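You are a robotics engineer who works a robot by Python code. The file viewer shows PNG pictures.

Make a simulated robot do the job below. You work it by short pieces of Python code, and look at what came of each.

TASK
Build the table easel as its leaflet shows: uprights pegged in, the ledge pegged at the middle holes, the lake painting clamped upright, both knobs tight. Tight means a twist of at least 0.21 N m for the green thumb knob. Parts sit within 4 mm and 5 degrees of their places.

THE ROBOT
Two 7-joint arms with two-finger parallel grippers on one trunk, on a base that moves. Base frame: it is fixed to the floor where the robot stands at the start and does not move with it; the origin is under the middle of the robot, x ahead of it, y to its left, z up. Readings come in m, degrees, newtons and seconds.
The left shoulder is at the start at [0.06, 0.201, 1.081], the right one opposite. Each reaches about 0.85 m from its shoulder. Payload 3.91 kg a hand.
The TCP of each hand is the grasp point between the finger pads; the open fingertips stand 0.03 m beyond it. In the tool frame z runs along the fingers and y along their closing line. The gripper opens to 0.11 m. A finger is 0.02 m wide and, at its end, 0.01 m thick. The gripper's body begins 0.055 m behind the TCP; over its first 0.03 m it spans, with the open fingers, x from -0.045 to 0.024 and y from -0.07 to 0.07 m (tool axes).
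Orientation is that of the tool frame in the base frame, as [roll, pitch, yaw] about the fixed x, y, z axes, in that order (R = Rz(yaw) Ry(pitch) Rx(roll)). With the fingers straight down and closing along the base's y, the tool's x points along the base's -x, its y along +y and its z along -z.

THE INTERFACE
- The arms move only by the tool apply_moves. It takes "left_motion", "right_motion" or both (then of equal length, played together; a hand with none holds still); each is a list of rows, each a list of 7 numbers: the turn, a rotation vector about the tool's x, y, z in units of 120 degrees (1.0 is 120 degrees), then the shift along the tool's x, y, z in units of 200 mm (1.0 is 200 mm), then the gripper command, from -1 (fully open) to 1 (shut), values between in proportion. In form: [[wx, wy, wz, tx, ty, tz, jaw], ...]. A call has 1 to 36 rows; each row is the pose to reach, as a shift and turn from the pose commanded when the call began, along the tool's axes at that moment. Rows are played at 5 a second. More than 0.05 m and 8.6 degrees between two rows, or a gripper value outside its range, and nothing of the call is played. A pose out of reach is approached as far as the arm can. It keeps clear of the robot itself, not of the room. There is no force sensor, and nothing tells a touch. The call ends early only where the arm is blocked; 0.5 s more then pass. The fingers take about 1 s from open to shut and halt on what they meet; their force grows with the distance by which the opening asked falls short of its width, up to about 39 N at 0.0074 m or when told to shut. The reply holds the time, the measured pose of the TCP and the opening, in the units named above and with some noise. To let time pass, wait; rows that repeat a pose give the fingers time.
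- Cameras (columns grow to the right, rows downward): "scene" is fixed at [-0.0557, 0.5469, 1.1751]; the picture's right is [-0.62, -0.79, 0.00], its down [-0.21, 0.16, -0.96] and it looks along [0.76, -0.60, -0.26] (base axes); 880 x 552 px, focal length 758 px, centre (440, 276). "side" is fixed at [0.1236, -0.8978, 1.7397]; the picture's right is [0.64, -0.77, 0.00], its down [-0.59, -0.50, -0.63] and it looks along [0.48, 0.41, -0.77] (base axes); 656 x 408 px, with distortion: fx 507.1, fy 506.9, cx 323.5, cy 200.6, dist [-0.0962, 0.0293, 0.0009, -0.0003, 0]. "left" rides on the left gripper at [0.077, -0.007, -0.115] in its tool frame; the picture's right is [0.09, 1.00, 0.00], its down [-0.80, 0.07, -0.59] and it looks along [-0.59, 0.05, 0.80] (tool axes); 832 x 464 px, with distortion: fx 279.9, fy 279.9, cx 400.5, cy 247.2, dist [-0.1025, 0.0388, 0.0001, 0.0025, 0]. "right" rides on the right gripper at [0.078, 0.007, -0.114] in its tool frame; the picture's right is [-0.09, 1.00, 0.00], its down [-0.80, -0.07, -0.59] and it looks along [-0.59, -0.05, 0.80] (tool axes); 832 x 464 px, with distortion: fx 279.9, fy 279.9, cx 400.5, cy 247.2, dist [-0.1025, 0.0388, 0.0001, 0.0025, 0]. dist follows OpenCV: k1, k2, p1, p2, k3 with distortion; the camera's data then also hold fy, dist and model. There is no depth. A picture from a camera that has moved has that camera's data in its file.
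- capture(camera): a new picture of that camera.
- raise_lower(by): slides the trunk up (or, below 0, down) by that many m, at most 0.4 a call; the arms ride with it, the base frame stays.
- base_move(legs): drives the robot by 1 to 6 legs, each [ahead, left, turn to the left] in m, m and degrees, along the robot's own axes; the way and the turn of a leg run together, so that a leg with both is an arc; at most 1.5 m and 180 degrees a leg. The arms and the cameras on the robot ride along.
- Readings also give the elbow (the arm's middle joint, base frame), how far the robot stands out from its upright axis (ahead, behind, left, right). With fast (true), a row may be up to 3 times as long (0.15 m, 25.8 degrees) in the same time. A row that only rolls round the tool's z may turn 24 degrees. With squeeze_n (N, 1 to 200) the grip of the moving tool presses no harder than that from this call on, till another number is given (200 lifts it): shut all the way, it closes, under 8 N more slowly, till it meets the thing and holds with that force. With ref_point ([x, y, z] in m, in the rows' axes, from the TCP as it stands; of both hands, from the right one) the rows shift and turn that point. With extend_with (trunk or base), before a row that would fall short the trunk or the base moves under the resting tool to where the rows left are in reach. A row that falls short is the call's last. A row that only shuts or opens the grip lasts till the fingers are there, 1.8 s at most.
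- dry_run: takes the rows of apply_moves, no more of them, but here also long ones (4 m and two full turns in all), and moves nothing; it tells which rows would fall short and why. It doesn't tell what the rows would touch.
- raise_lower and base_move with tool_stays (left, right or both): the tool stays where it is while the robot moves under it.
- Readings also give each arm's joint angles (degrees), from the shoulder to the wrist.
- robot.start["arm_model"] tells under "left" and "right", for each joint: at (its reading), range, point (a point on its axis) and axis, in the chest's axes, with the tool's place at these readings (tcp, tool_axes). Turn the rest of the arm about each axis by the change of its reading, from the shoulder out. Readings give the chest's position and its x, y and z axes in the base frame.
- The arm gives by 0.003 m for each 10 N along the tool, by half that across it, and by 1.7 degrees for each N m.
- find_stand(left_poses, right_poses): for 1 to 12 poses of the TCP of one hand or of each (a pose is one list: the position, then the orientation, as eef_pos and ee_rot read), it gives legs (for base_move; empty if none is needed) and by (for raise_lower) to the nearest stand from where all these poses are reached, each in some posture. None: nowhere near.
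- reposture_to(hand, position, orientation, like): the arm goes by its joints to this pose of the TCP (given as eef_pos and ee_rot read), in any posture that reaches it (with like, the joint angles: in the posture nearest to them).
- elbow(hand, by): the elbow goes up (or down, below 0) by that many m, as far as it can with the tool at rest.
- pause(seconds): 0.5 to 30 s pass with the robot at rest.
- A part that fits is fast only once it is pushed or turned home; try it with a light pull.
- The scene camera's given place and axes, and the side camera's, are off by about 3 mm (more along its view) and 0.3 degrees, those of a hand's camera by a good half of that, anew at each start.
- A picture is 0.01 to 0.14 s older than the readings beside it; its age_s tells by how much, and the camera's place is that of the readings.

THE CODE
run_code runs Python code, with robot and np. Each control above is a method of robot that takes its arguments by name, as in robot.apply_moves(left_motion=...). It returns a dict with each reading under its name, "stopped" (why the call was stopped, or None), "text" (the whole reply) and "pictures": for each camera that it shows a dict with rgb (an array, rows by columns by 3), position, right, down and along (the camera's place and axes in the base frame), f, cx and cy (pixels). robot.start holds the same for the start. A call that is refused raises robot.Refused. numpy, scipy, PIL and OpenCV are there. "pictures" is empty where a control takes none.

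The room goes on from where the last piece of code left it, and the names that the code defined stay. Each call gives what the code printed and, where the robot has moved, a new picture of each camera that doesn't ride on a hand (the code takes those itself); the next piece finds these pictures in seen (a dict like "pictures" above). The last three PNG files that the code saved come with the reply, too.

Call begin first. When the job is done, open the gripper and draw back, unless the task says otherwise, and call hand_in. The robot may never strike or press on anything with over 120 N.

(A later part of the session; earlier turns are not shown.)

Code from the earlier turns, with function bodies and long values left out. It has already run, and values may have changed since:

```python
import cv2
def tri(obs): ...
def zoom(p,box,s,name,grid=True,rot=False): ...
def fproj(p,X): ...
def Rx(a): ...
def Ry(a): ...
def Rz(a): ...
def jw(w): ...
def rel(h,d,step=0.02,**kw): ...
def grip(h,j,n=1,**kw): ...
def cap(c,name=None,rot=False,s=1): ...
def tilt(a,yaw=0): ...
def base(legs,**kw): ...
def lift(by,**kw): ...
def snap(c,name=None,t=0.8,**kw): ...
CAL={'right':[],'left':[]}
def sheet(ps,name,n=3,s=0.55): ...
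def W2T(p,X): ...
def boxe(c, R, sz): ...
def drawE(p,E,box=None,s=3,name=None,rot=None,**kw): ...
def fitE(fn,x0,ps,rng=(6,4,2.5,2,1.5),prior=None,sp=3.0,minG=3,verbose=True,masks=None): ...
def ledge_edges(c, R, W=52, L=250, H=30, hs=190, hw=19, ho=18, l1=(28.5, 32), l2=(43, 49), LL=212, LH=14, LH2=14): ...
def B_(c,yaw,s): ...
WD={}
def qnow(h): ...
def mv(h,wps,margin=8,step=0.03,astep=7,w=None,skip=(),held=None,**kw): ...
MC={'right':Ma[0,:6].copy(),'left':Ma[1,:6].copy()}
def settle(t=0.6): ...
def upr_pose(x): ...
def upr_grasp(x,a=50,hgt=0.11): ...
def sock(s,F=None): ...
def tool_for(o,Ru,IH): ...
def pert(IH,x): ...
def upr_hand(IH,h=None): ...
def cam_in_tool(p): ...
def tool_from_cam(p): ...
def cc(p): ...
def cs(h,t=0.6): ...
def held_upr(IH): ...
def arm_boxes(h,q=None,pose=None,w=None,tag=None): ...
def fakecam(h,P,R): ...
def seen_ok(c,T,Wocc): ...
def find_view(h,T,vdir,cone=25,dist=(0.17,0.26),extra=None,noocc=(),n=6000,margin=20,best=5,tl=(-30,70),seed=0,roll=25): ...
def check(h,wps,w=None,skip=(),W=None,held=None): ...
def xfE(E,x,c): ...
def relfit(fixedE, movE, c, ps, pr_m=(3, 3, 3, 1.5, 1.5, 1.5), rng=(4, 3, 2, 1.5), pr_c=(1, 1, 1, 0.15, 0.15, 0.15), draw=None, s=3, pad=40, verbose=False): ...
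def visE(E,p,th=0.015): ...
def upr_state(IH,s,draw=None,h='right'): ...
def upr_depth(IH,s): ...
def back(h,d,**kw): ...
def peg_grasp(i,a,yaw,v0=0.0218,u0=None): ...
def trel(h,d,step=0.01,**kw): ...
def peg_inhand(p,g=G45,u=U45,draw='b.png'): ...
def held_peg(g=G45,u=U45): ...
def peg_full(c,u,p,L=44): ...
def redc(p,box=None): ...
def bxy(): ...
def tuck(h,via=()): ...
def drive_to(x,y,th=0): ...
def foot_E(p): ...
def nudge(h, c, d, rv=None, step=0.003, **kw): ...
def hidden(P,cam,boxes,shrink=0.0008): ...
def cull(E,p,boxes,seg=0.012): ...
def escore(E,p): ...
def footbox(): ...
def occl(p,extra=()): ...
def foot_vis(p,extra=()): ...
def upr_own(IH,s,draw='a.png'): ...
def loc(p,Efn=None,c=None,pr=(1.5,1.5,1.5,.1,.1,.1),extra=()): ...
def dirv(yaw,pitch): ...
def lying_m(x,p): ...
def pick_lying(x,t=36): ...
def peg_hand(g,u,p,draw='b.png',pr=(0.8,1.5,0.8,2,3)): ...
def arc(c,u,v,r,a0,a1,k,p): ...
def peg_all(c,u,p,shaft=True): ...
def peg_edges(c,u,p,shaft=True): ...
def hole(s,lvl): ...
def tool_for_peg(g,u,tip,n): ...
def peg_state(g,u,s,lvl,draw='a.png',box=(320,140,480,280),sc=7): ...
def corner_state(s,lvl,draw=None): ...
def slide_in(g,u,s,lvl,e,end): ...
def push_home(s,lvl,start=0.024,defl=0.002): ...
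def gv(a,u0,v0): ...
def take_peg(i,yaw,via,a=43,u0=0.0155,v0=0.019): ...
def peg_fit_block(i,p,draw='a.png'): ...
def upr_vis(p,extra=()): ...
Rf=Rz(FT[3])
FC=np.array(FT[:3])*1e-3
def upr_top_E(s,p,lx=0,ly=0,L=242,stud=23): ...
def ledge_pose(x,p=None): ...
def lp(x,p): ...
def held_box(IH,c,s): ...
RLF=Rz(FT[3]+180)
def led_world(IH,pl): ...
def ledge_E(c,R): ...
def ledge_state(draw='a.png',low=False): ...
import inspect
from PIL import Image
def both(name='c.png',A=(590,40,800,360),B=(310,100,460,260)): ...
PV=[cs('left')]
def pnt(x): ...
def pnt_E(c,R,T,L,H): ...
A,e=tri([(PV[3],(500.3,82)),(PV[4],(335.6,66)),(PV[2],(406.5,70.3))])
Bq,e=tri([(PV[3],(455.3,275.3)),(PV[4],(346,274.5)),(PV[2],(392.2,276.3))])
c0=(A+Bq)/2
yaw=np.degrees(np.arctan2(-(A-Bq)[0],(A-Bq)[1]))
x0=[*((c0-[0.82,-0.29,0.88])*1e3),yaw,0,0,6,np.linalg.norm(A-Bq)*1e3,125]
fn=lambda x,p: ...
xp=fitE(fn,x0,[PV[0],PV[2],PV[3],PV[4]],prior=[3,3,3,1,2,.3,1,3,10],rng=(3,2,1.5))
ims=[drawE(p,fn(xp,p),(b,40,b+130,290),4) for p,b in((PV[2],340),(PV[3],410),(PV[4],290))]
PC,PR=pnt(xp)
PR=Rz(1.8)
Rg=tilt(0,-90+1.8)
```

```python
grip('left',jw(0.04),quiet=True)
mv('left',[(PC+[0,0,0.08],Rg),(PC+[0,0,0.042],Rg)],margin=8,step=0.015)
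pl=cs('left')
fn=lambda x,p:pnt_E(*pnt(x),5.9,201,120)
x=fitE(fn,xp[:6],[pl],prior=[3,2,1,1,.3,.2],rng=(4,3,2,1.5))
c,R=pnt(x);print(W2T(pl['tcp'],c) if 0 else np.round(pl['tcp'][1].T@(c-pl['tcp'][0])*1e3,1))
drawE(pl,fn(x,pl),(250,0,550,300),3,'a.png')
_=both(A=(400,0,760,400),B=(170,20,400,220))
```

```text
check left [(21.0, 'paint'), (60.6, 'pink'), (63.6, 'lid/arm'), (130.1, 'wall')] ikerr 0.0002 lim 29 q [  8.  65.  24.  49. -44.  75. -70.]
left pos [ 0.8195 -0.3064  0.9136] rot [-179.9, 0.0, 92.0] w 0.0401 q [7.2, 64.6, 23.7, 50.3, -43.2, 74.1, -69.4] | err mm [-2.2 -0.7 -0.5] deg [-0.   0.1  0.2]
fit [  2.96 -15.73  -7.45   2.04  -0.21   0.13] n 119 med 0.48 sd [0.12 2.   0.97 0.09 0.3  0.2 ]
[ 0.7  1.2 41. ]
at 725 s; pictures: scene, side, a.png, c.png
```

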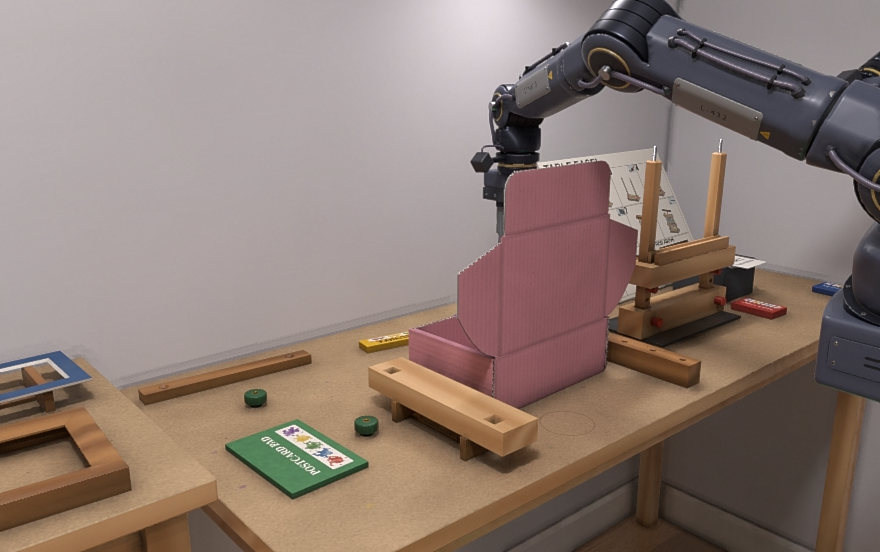

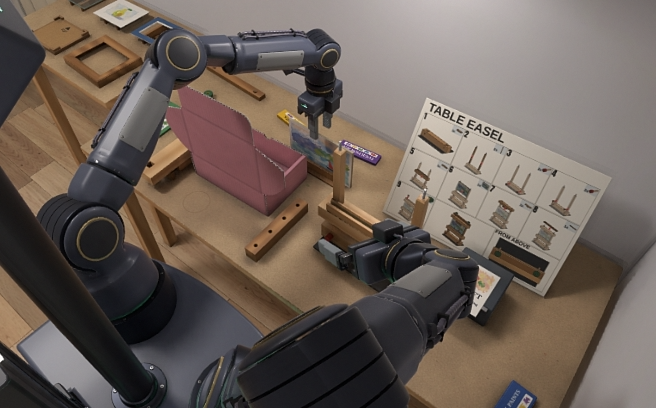

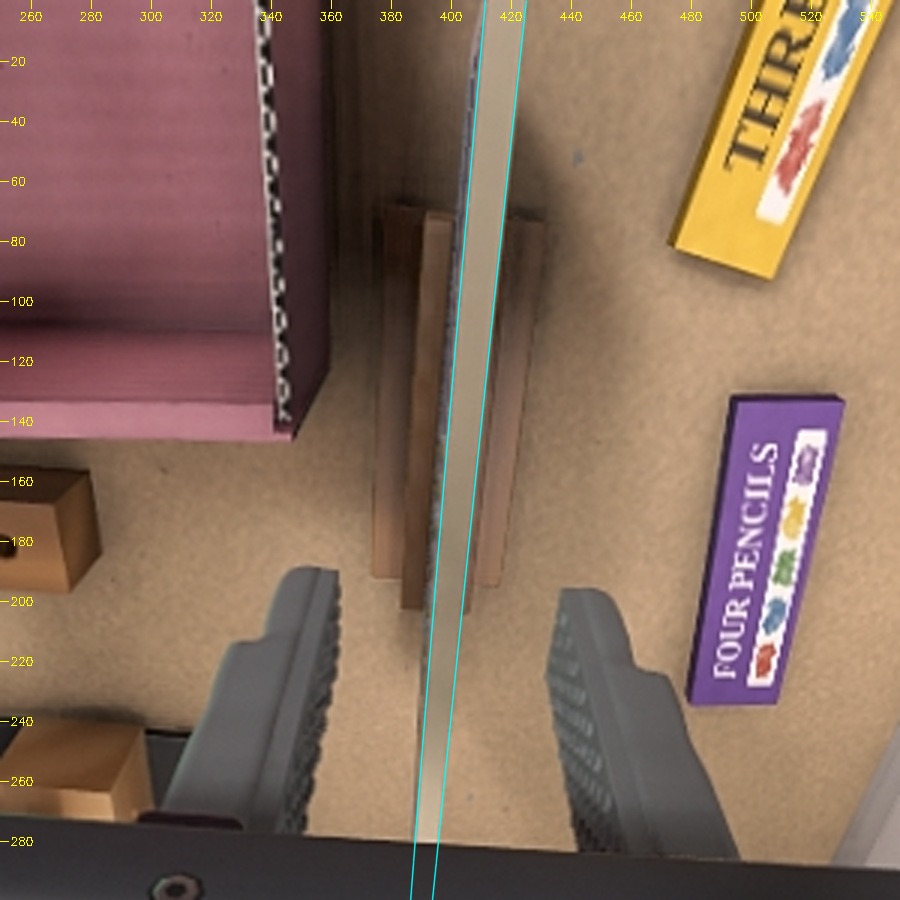

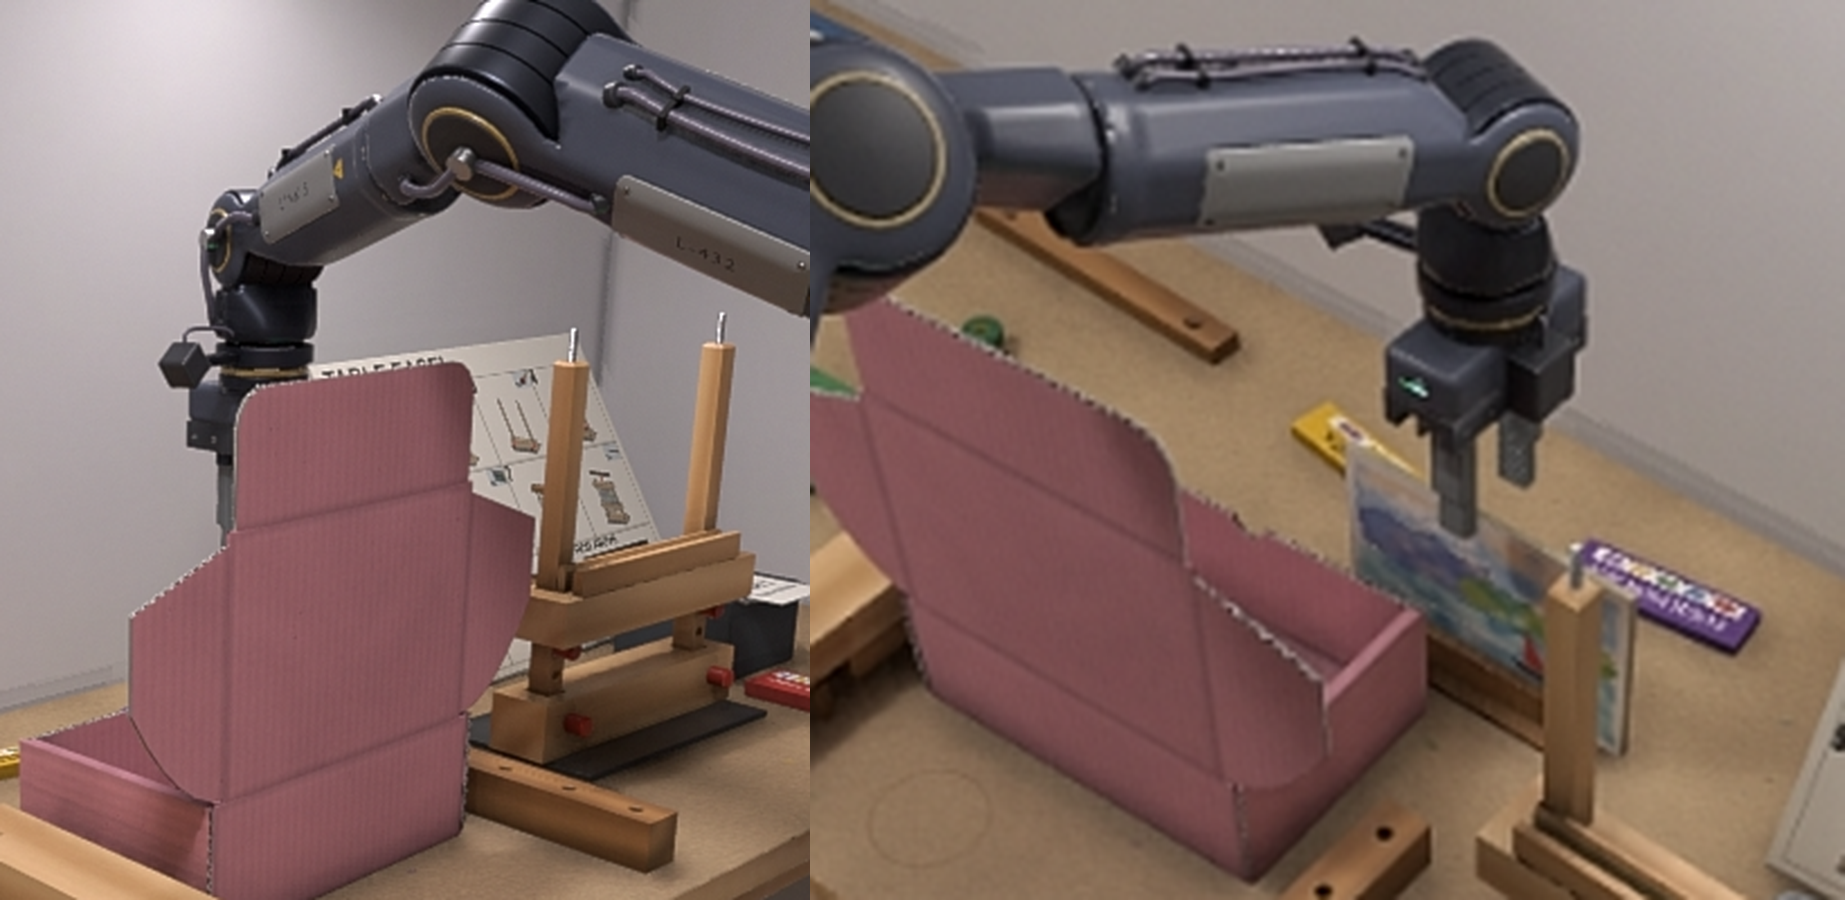

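```python
PC=np.array([0.8225,-0.3057,0.8723])
mv('left',[(PC+[0.0005,0,-0.002],Rg)],margin=8,step=0.01,skip=('paint',))
pl=cs('left');x=fitE(fn,x,[pl],prior=[3,2,1,1,.3,.2],rng=(4,3,2,1.5));c,R=pnt(x);e=pl['tcp'][1].T@(c-pl['tcp'][0]);print(np.round(e*1e3,1))
grip('left',jw(0.012),quiet=True,squeeze_n=10)
grip('left',1,squeeze_n=10)
grip('left',1,squeeze_n=30)
pl=cs('left');print(pl['tcp'][0])
IHP=(pl['tcp'][1].T@(PC-pl['tcp'][0]),pl['tcp'][1].T@PR);IHP[0][1]=0;print(IHP)
rel('left',(0,0,0.012),0.004)
p=snap('left','a',rot=True,s=1.5)
```

```text
check left [(23.1, 'pink'), (36.0, 'lid/arm'), (98.3, 'table'), (122.8, 'flap4')] ikerr 0.0002 lim 42 q [  8.  69.  23.  49. -44.  70. -70.]
left pos [ 0.8239 -0.3066  0.872 ] rot [-179.9, 0.0, 92.0] w 0.0401 q [8.1, 68.7, 22.4, 49.5, -43.9, 70.2, -69.6] | err mm [ 0.9 -0.9  1.7] deg [-0.   0.1  0.2]
fit [  1.64 -15.76  -6.68   1.96  -0.21   0.15] n 90 med 0.44 sd [0.13 2.   0.91 0.1  0.3  0.2 ]
[-1.3 -1.8 -1.8]
left pos [ 0.8221 -0.3061  0.8716] rot [-179.8, -0.3, 92.1] w 0.0055 q [7.9, 68.6, 22.2, 49.5, -43.9, 70.5, -69.3] | err mm [-0.9 -0.4  1.3] deg [0.29 0.21 0.3 ]
left pos [ 0.8223 -0.3062  0.8714] rot [-179.7, -0.2, 92.1] w 0.0055 q [8.0, 68.7, 22.3, 49.4, -43.8, 70.6, -69.4] | err mm [-0.7 -0.5  1.1] deg [0.19 0.31 0.3 ]
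[ 0.8229 -0.3044  0.8707]
(array([-0.0013,  0.    , -0.0016]), array([[-0.0025,  1.    ,  0.0024],
       [ 1.    ,  0.0025, -0.0066],
       [-0.0067,  0.0024, -1.    ]]))
left pos [ 0.8225 -0.3058  0.8831] rot [-179.7, 0.2, 92.0] w 0.0055 q [7.8, 67.7, 22.5, 49.3, -43.3, 71.7, -69.7] | err mm [-0.5 -0.1  0.8] deg [-0.21  0.29  0.2 ]
at 734 s; pictures: scene, side, a.png
```

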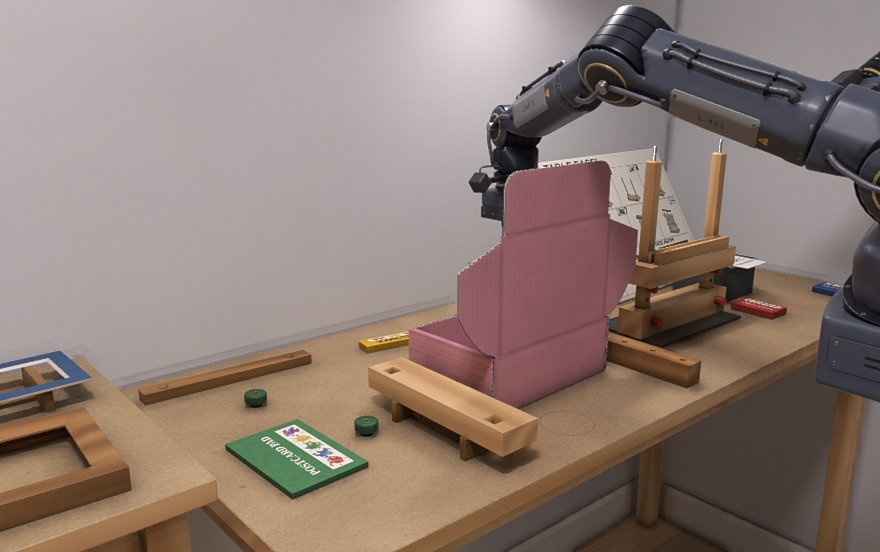

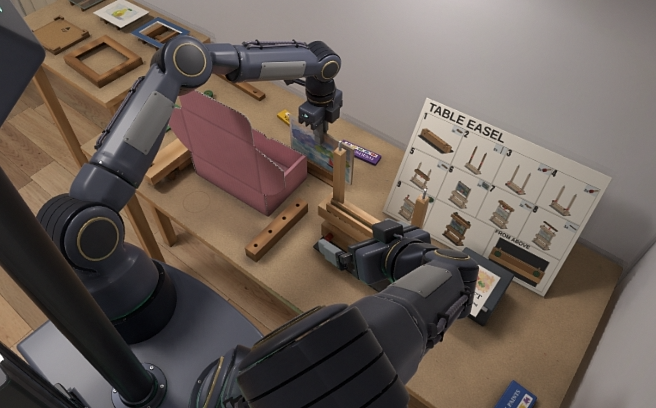

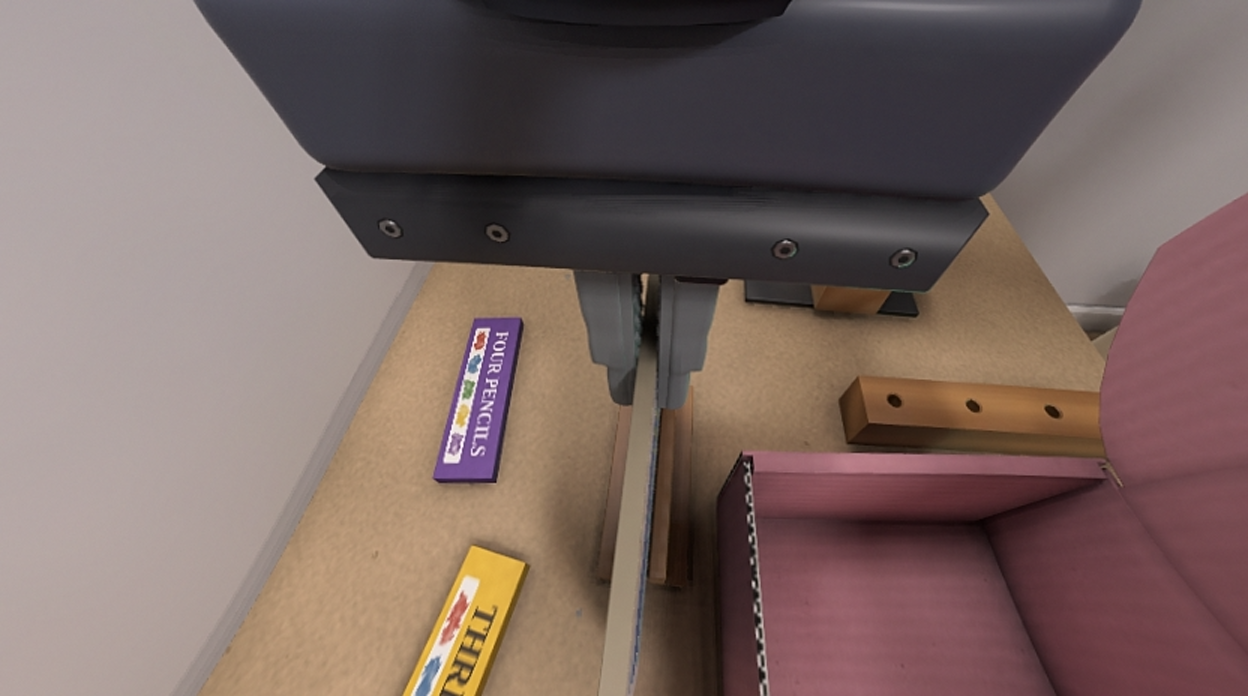

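```python
rel('left',(0,0,0.04),0.006,quiet=True)
rel('left',(0,0,0.07),0.015)
old=WD.pop('paint');WD['pstand']=B_((0.8217,-0.3057,0.76),1.8,(0.05,0.125,0.04))
IHP=(np.array([-0.0008,0,-0.0012]),np.array([[0,1,0],[1,0,0],[0,0,-1.]]))
HP=held_box(IHP,(0,0,-0.06),(0.006,0.202,0.12))
Re=tilt(0,-89.3)
wp=[((0.78,-0.33,1.10),Re),((0.735,-0.40,1.20),Re),((0.655,-0.5677,1.20),Re)]
print(check('left',wp,held=HP))
print(check('left',wp+[((0.655,-0.5677,1.08),Re)],held=HP))
```

```text
left pos [ 0.8218 -0.3056  0.9946] rot [179.9, 0.1, 92.0] w 0.0055 q [4.4, 59.7, 25.1, 45.2, -41.5, 83.6, -71.3] | err mm [-1.2  0.1  2.3] deg [-0.1 -0.1  0.2]
check left [(23.7, 'held/uL'), (26.8, 'held/uR'), (70.4, 'held/rightH0'), (71.4, 'held/rightH1')] ikerr 0.0002 lim 9 q [-29.  50.  30.  46. -36. 104. -40.]
23.7
check left [(20.0, 'held/uL'), (20.0, 'held/uR'), (69.7, 'held/rightH0'), (71.3, 'held/rightH1')] ikerr 0.0002 lim 9 q [-22.  51.  29.  66. -37.  84. -35.]
20.0
at 738 s; pictures: scene, side
```

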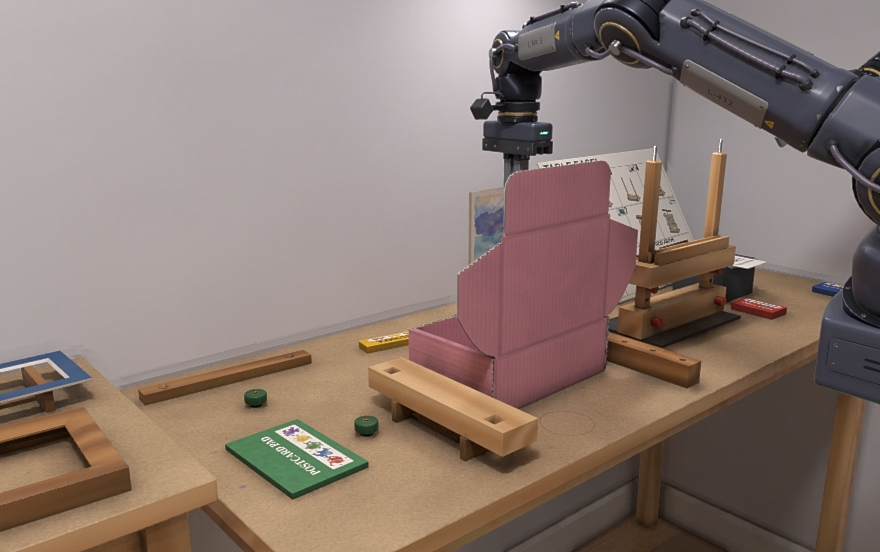

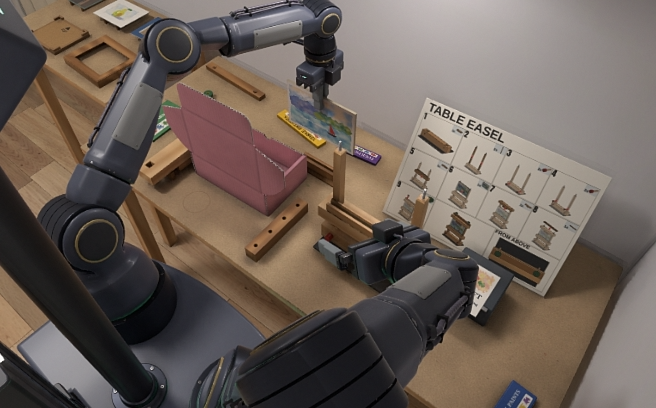

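```python
mv('left',wp,margin=15,held=HP,step=0.025)
mv('left',[((0.655,-0.5677,1.045),Re)],margin=15,held=HP,step=0.015)
pl=cs('left');pr=cs('right')
sheet([pl,pr],'a.png',n=2,s=1.0)
def pnt_world(pl): P,R=pl['tcp'];return P+R@IHP[0],R@IHP[1]
c,R=pnt_world(pl);PB={'held':(c-R[:,2]*0.06,R,np.array([0.006,0.202,0.12]))}
T=[[0.668,-0.668,0.87],[0.668,-0.668,0.93],[0.668,-0.668,1.0],[0.687,-0.663,1.035],[0.66,-0.47,0.89]]
V=find_view('right',T,(0.45,0.85,-0.35),cone=25,dist=(0.20,0.30),extra=PB,noocc=('held','ledge','uR','uL'),n=5000,margin=20,tl=(0,100),roll=40)
```

```text
check left [(23.7, 'held/uL'), (26.8, 'held/uR'), (70.4, 'held/rightH0'), (71.4, 'held/rightH1')] ikerr 0.0002 lim 9 q [-29.  50.  30.  46. -36. 104. -40.]
left pos [ 0.6549 -0.5678  1.2021] rot [-180.0, 0.0, 91.0] w 0.0055 q [-29.5, 49.4, 29.8, 45.8, -35.3, 104.2, -40.1] | err mm [-0.1 -0.1  2.1] deg [-0.   0.   0.3]
check left [(20.0, 'held/uL'), (20.0, 'held/uR'), (36.7, 'held/ledge'), (60.4, 'rightH0')] ikerr 0.0 lim 14 q [-21.  52.  28.  71. -37.  79. -34.]
left pos [ 0.6556 -0.5687  1.046 ] rot [-180.0, 0.0, 91.0] w 0.0055 q [-21.0, 52.1, 28.6, 70.7, -37.7, 79.3, -33.4] | err mm [ 0.6 -1.   1. ] deg [-0.   0.   0.3]
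92 [ 0.6402 -0.7862  0.9478] [153.  19. 168.] [-18.  33. -53. 111.  62.  45. -68.] (46.1, 'held') 0.242 [ 0.58  0.74 -0.32]
92 [ 0.5264 -0.6905  1.0017] [166.  52. -94.] [ -16.   31.  -47.  111.   42.   83. -143.] (56.6, 'held') 0.248 [ 0.53  0.8  -0.28]
93 [ 0.7112 -0.773   0.9568] [ 168.   11. -167.] [-21.  46. -52.  87.  39.  57. -55.] (31.3, 'uR') 0.218 [ 0.22  0.84 -0.5 ]
93 [ 0.5553 -0.648   0.9725] [-165.   44.  -90.] [ -20.   23.  -41.  128.   65.   48. -156.] (26.8, 'held') 0.22 [ 0.69  0.68 -0.24]
95 [ 0.7112 -0.7948  0.9818] [ 171.   32. -159.] [-18.  37. -51.  97.  57.  47. -87.] (52.5, 'uR') 0.25 [ 0.28  0.88 -0.38]
at 746 s; pictures: scene, side, a.png
```

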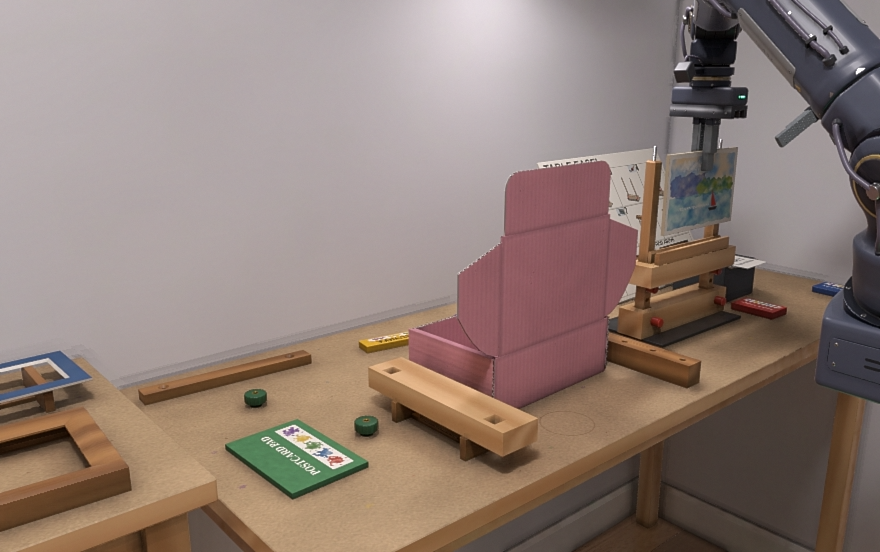

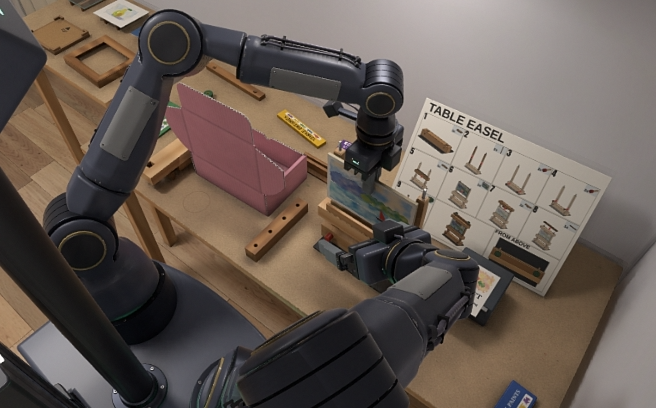

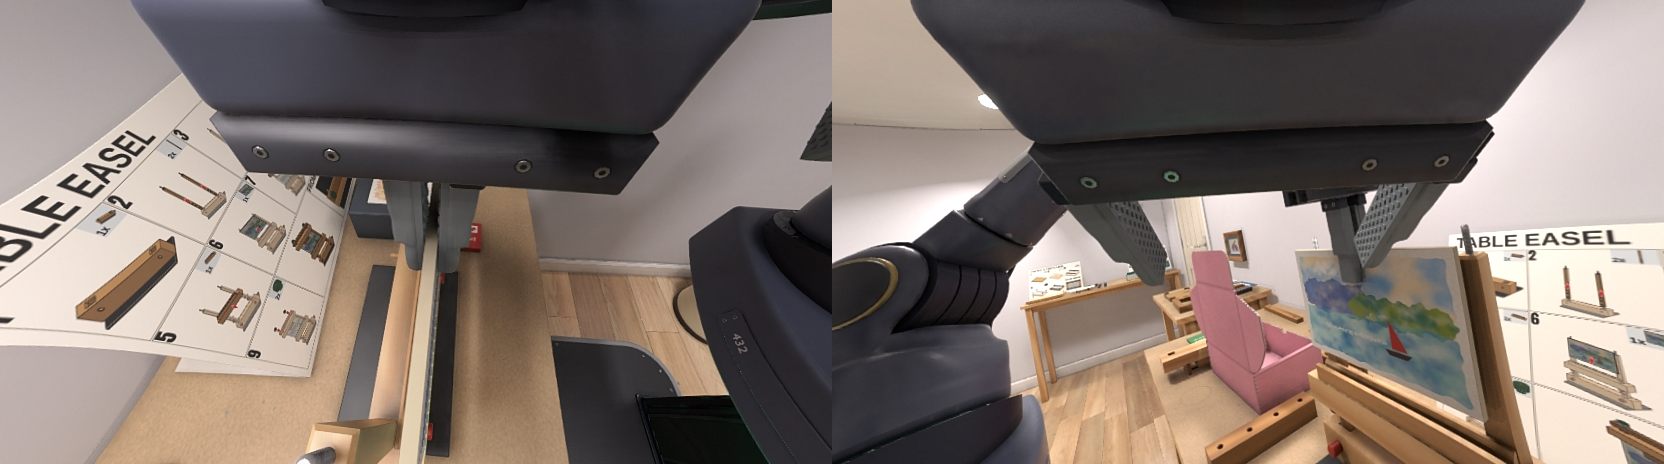

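```python
T=[[0.668,-0.672,0.87],[0.668,-0.668,0.93],[0.668,-0.668,1.0],[0.687,-0.663,1.035],[0.668,-0.69,0.85]]
V=find_view('right',T,(0.06,1,-0.40),cone=8,dist=(0.18,0.27),extra=PB,noocc=('held','ledge','uR','uL'),n=5000,margin=20,tl=(0,100),roll=40)
WD['held']=PB['held']
for v in V[:3]: print(check('right',[((0.52,-0.76,1.08),None),v]))
```

```text
77 [ 0.7664 -0.7881  0.9513] [ 165.   30. -150.] [ -9.  52. -50.  76.  59.  65. -88.] (63.2, 'ledge') 0.21 [-0.01  0.93 -0.36]
79 [ 0.7179 -0.7607  0.9216] [ 146.    9. -165.] [ -7.  57. -49.  73.  53.  80. -64.] (20.6, 'uR') 0.184 [ 0.13  0.91 -0.39]
81 [ 0.7242 -0.7682  0.9292] [ 149.   13. -151.] [ -6.  58. -48.  68.  48.  83. -74.] (30.3, 'uR') 0.202 [ 0.03  0.93 -0.37]
82 [ 0.7156 -0.7875  0.9253] [ 140.    4. -164.] [ -1.  60. -49.  63.  52.  92. -61.] (44.5, 'gift') 0.216 [ 0.07  0.93 -0.35]
83 [ 0.7608 -0.819   0.9515] [-175.   23. -136.] [-14.  48. -52.  82.  50.  49. -95.] (78.9, 'ledge') 0.23 [ 0.02  0.92 -0.39]
check right [(43.5, 'uR'), (45.4, 'held'), (63.2, 'ledge'), (69.8, 'leftH5')] ikerr 0.0 lim 24 q [ -9.  52. -50.  76.  60.  65. -88.]
43.5
check right [(19.1, 'uR'), (23.9, 'held'), (38.1, 'ledge'), (69.8, 'leftH5')] ikerr 0.0 lim 24 q [ -8.  58. -50.  73.  54.  81. -65.]
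19.1
check right [(30.2, 'uR'), (33.7, 'held'), (46.9, 'ledge'), (69.8, 'leftH5')] ikerr 0.0 lim 24 q [ -7.  58. -50.  68.  50.  84. -74.]
30.2
at 746 s; pictures: none, as the robot has not moved
```

```python
RV_end=V[0]
mv('right',[((0.52,-0.76,1.08),None),RV_end],margin=20)
pr=cs('right');pl=cs('left')
LR=RLF.copy();LC=FC+Rf@[0,0,0.079]
c,R=pnt_world(pl)
E=ledge_E(LC,LR)+pnt_E(c,R,5.9,201,120)+upr_top_E(-1,pr)
uv=fproj(pr,np.array([[0.668,-0.668,0.92]]))[0];print(uv)
drawE(pr,E,(uv[0]-150,uv[1]-140,uv[0]+150,uv[1]+140),3.5,'a.png')
zoom(pr,(int(uv[0]-150),max(0,int(uv[1]-140)),int(uv[0]+150),int(uv[1]+140)),3.5,'b.png',grid=False,rot=True)
```

```text
check right [(43.5, 'uR'), (45.4, 'held'), (63.2, 'ledge'), (69.8, 'leftH5')] ikerr 0.0 lim 24 q [ -9.  52. -50.  76.  60.  65. -88.]
right pos [ 0.7661 -0.7862  0.9499] rot [164.5, 29.8, -150.0] w 0.1102 q [-8.9, 51.5, -49.4, 76.3, 59.2, 65.1, -87.9] | err mm [-0.3  1.9 -1.4] deg [-0.05  0.42  0.09]
[641.0892 104.6773]
at 751 s; pictures: scene, side, a.png, b.png
```

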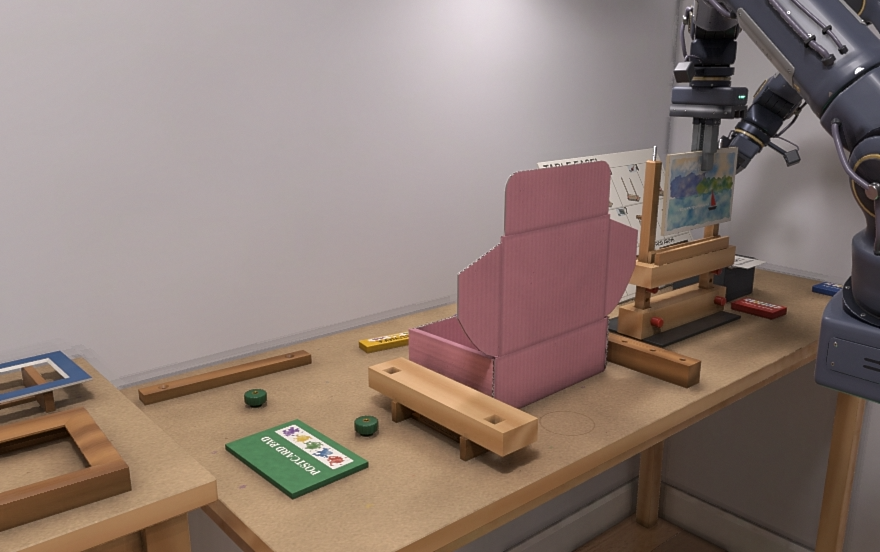

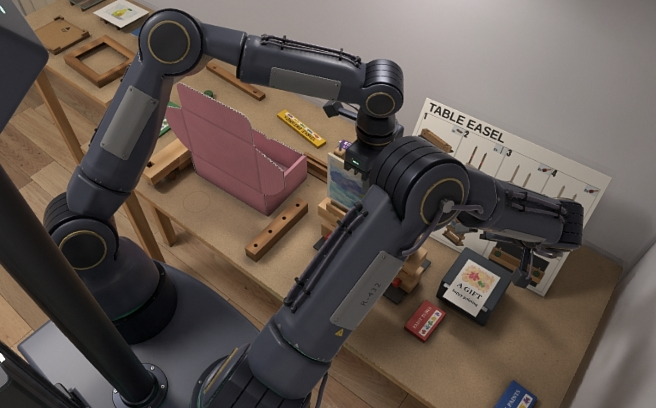

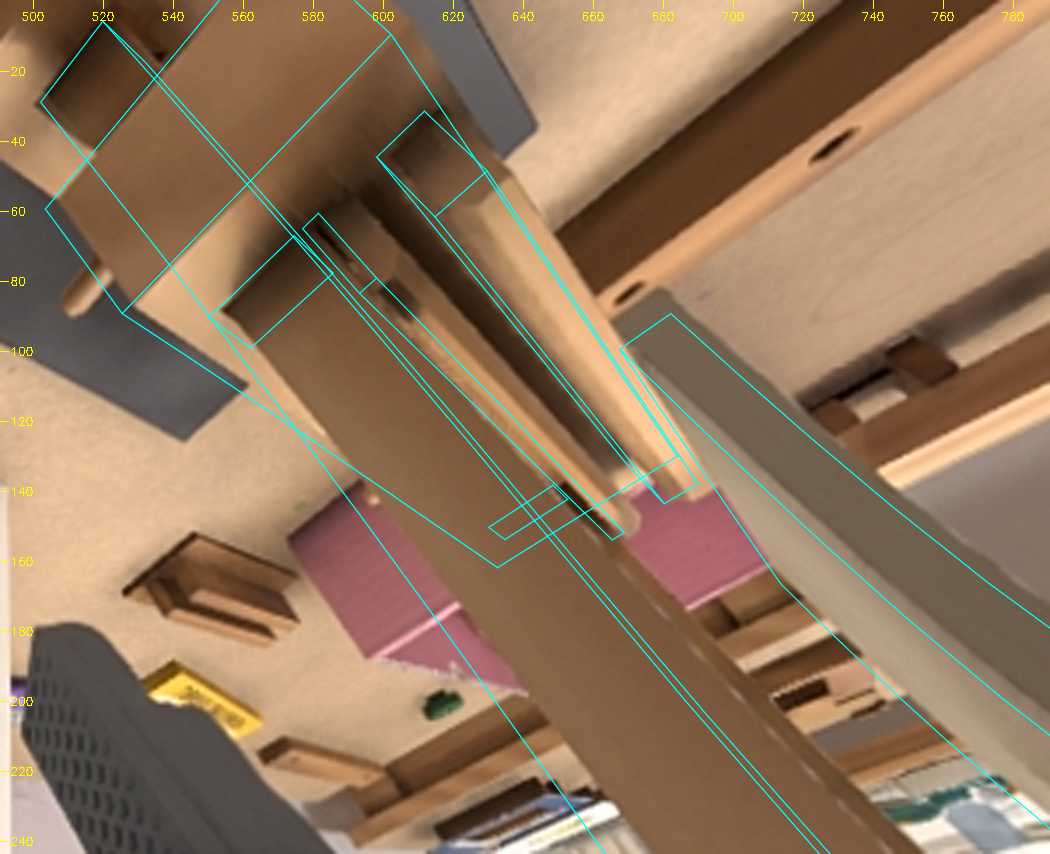

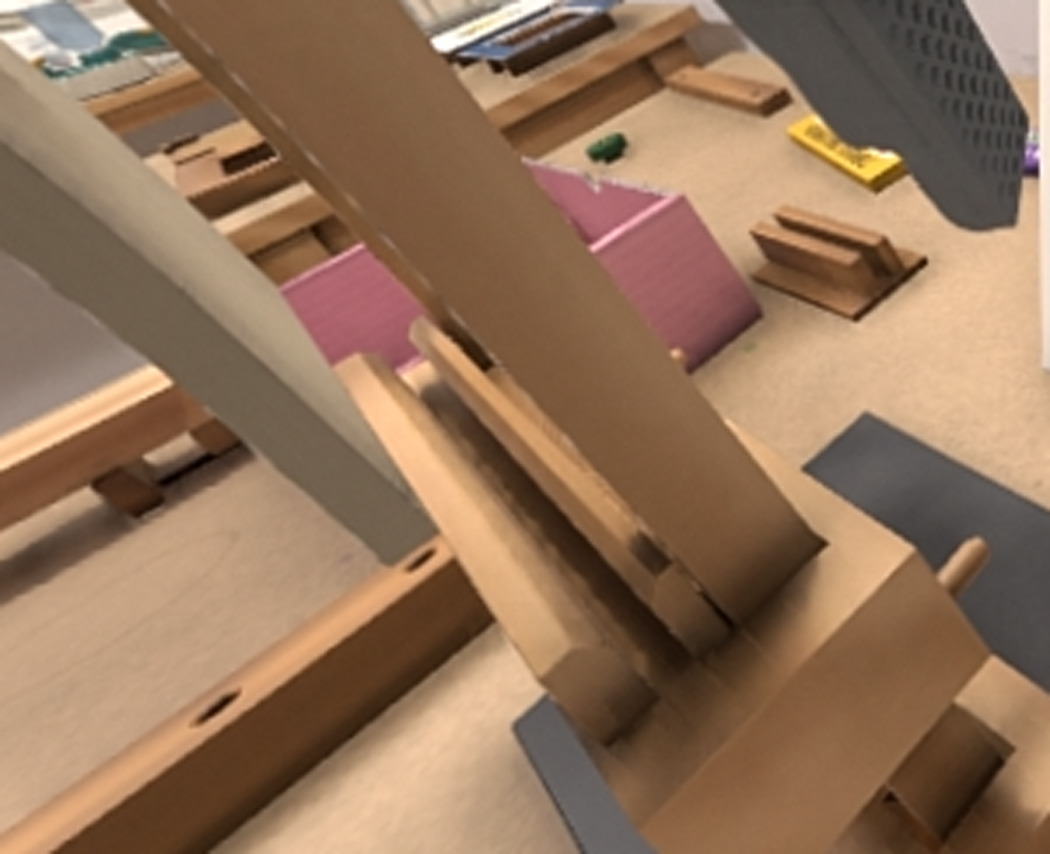

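```python
def rect(p,o,u,v,ur,vr,k=10,name=None,grid=10):
    # plane through o; u to the right, v up; ranges in mm; k px per mm
    U,Vv=np.meshgrid(np.arange(ur[0],ur[1],1/k),np.arange(vr[1],vr[0],-1/k));P=np.array(o)+1e-3*(U[...,None]*np.array(u)+Vv[...,None]*np.array(v))
    uv=fproj(p,P.reshape(-1,3)).reshape(*U.shape,2).astype(np.float32)
    im=cv2.remap(np.ascontiguousarray(p['rgb']),uv[...,0],uv[...,1],cv2.INTER_CUBIC)
    if grid:
        for a in np.arange(np.ceil(ur[0]/grid)*grid,ur[1],grid):
            X=int((a-ur[0])*k);cv2.putText(im,'%d'%a,(X-10,14),0,0.4,(255,255,0),1)
            for b in np.arange(np.ceil(vr[0]/grid)*grid,vr[1],grid): cv2.circle(im,(X,int((vr[1]-b)*k)),1,(0,255,255),-1)
        for b in np.arange(np.ceil(vr[0]/grid)*grid,vr[1],grid): cv2.putText(im,'%d'%b,(2,int((vr[1]-b)*k)+4),0,0.4,(255,255,0),1)
    if name: Image.fromarray(im).save(name)
    return im
ims=[rect(pr,LC+Rf@[0,y,0],Rf[:,0],[0,0,1],(-45,25),(-15,75),10,grid=5) for y in(-0.104,0.104)]
Image.fromarray(np.hstack(ims)).save('a.png');print(pr['position'])
```

```text
[ 0.6729 -0.8661  1.0114]
at 751 s; pictures: a.png
```

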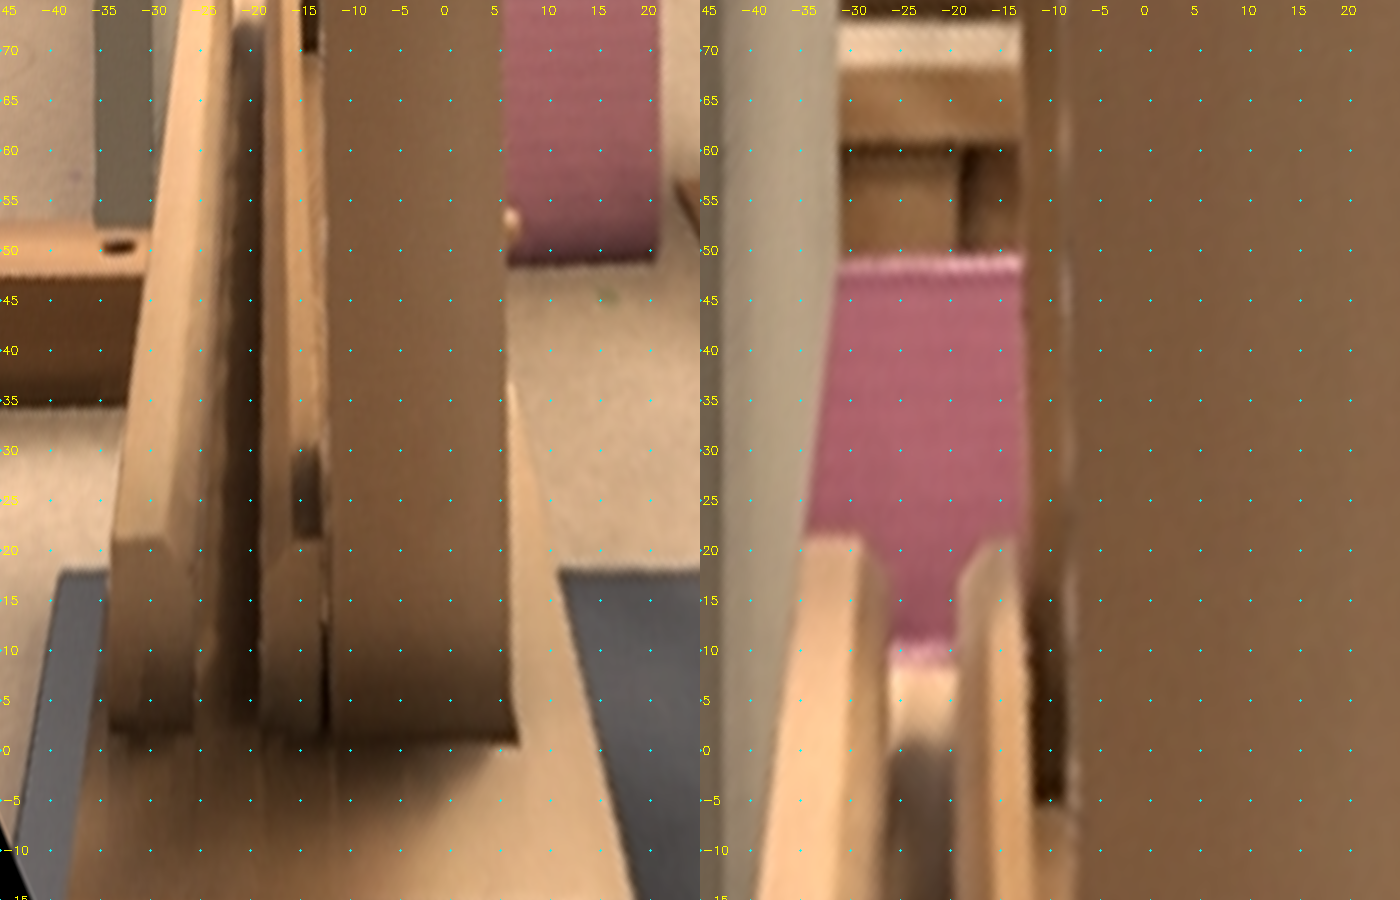

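```python
WD.pop('held')
rel('left',Rf@[0.0107,0,-0.022],0.006)
def pview(name='a.png',vr=(-10,60)):
    pr=cs('right');ims=[rect(pr,LC+Rf@[0,y,0],Rf[:,0],[0,0,1],(-45,15),vr,12,grid=5) for y in(-0.102,0.102)]
    Image.fromarray(np.hstack(ims)).save(name);return pr
pr=pview()
ps=robot.capture(camera='scene')['pictures']['scene']
pl=cs('left');c,R=pnt_world(pl);print(Rf.T@(c-LC)*1e3)
zoom(pl,(330,0,480,280),3.5,'b.png')
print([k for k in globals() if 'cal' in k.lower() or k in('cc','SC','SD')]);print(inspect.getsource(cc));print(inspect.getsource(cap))
```

```text
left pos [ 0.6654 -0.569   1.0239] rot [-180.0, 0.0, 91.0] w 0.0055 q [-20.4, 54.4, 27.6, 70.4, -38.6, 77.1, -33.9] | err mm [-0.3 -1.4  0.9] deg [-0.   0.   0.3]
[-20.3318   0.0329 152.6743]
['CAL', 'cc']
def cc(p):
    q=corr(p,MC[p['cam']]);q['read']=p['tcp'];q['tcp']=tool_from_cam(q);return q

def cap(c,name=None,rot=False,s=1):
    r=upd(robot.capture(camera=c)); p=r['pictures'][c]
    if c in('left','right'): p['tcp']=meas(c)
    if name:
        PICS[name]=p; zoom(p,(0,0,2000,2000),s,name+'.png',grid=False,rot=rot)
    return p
at 753 s; pictures: scene, side, a.png, b.png
```

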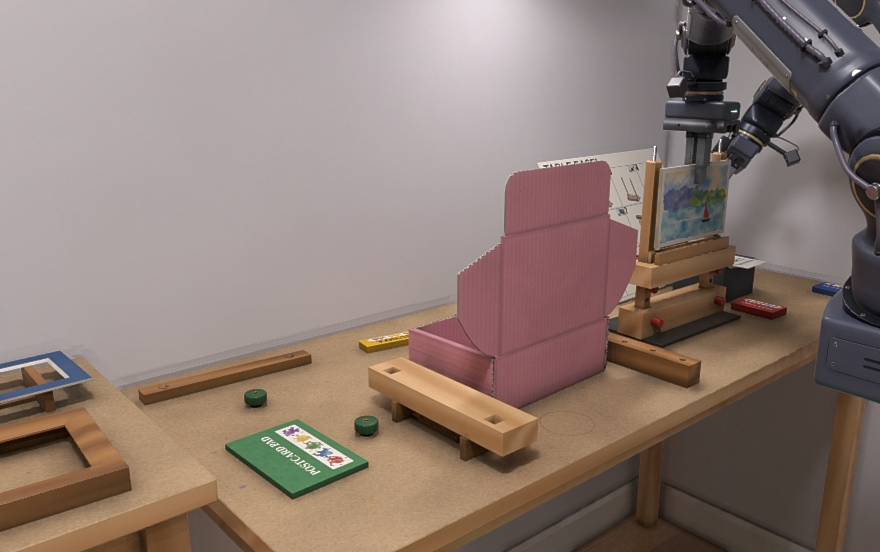

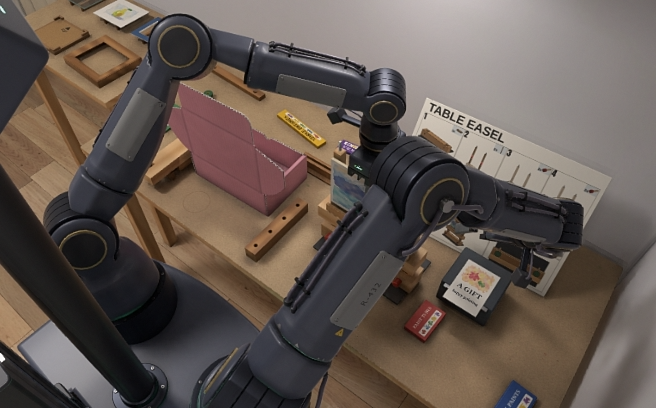

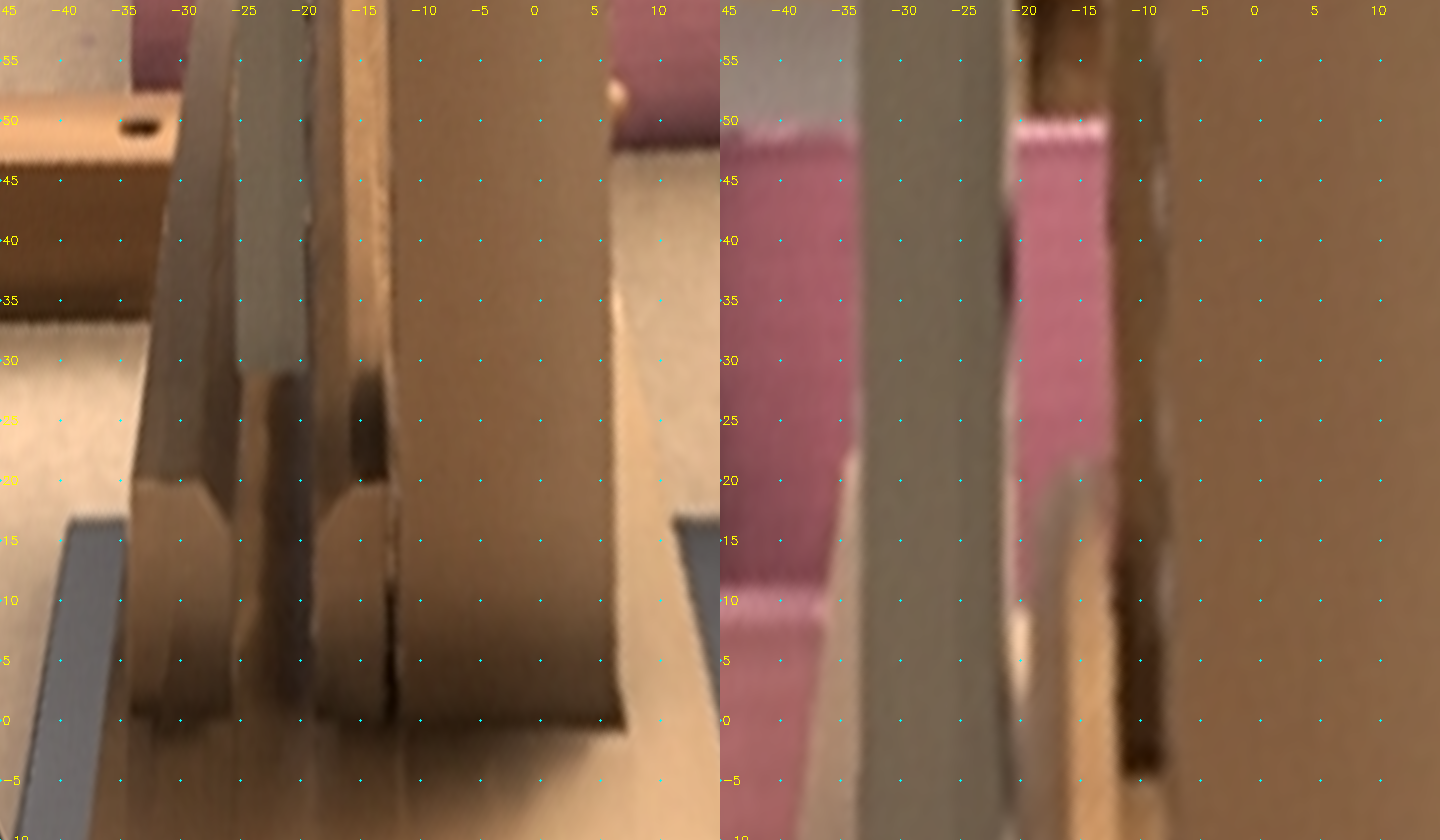

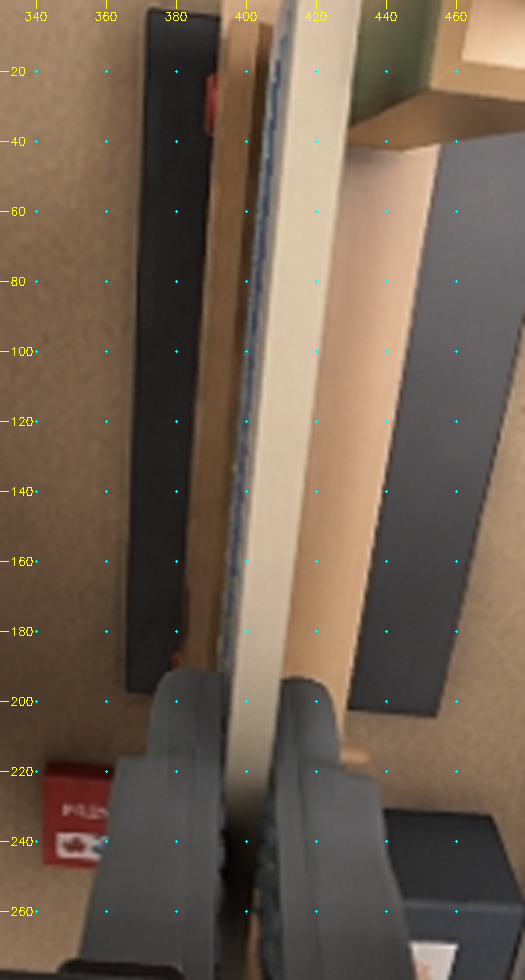

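```python
print(CAL.keys() if isinstance(CAL,dict) else CAL, MC.keys())
def ledge_E(c,R): return ledge_edges(c,R,51,250,34,190,18.4,17,(26.8,30.0),(43,48.4),208,20,20)
def sc_pic():
    p=dict(robot.capture(camera='scene')['pictures']['scene']);p['cam']='scene';return p
ps=sc_pic()
pb=(c-R[:,2]*0.06,R,np.array([0.006,0.2,0.12]));hb=[b for k,b in arm_boxes('left',pose=pl['tcp']).items() if 'H' in k][:4]
lb=(LC+LR@[0.0085,0,-0.017],LR,np.array([0.051,0.25,0.034]))
FE=cull(upr_top_E(1,ps)+upr_top_E(-1,ps)+ledge_E(LC,LR)[:12]+ledge_E(LC,LR)[-12:],ps,[pb,lb]+hb);ME=cull(pnt_E(c,R,5.9,200,120),ps,hb)
drawE(ps,FE+ME,(610,130,760,310),6,'a.png')
```

```text
dict_keys(['right', 'left']) dict_keys(['right', 'left'])
at 753 s; pictures: a.png
```

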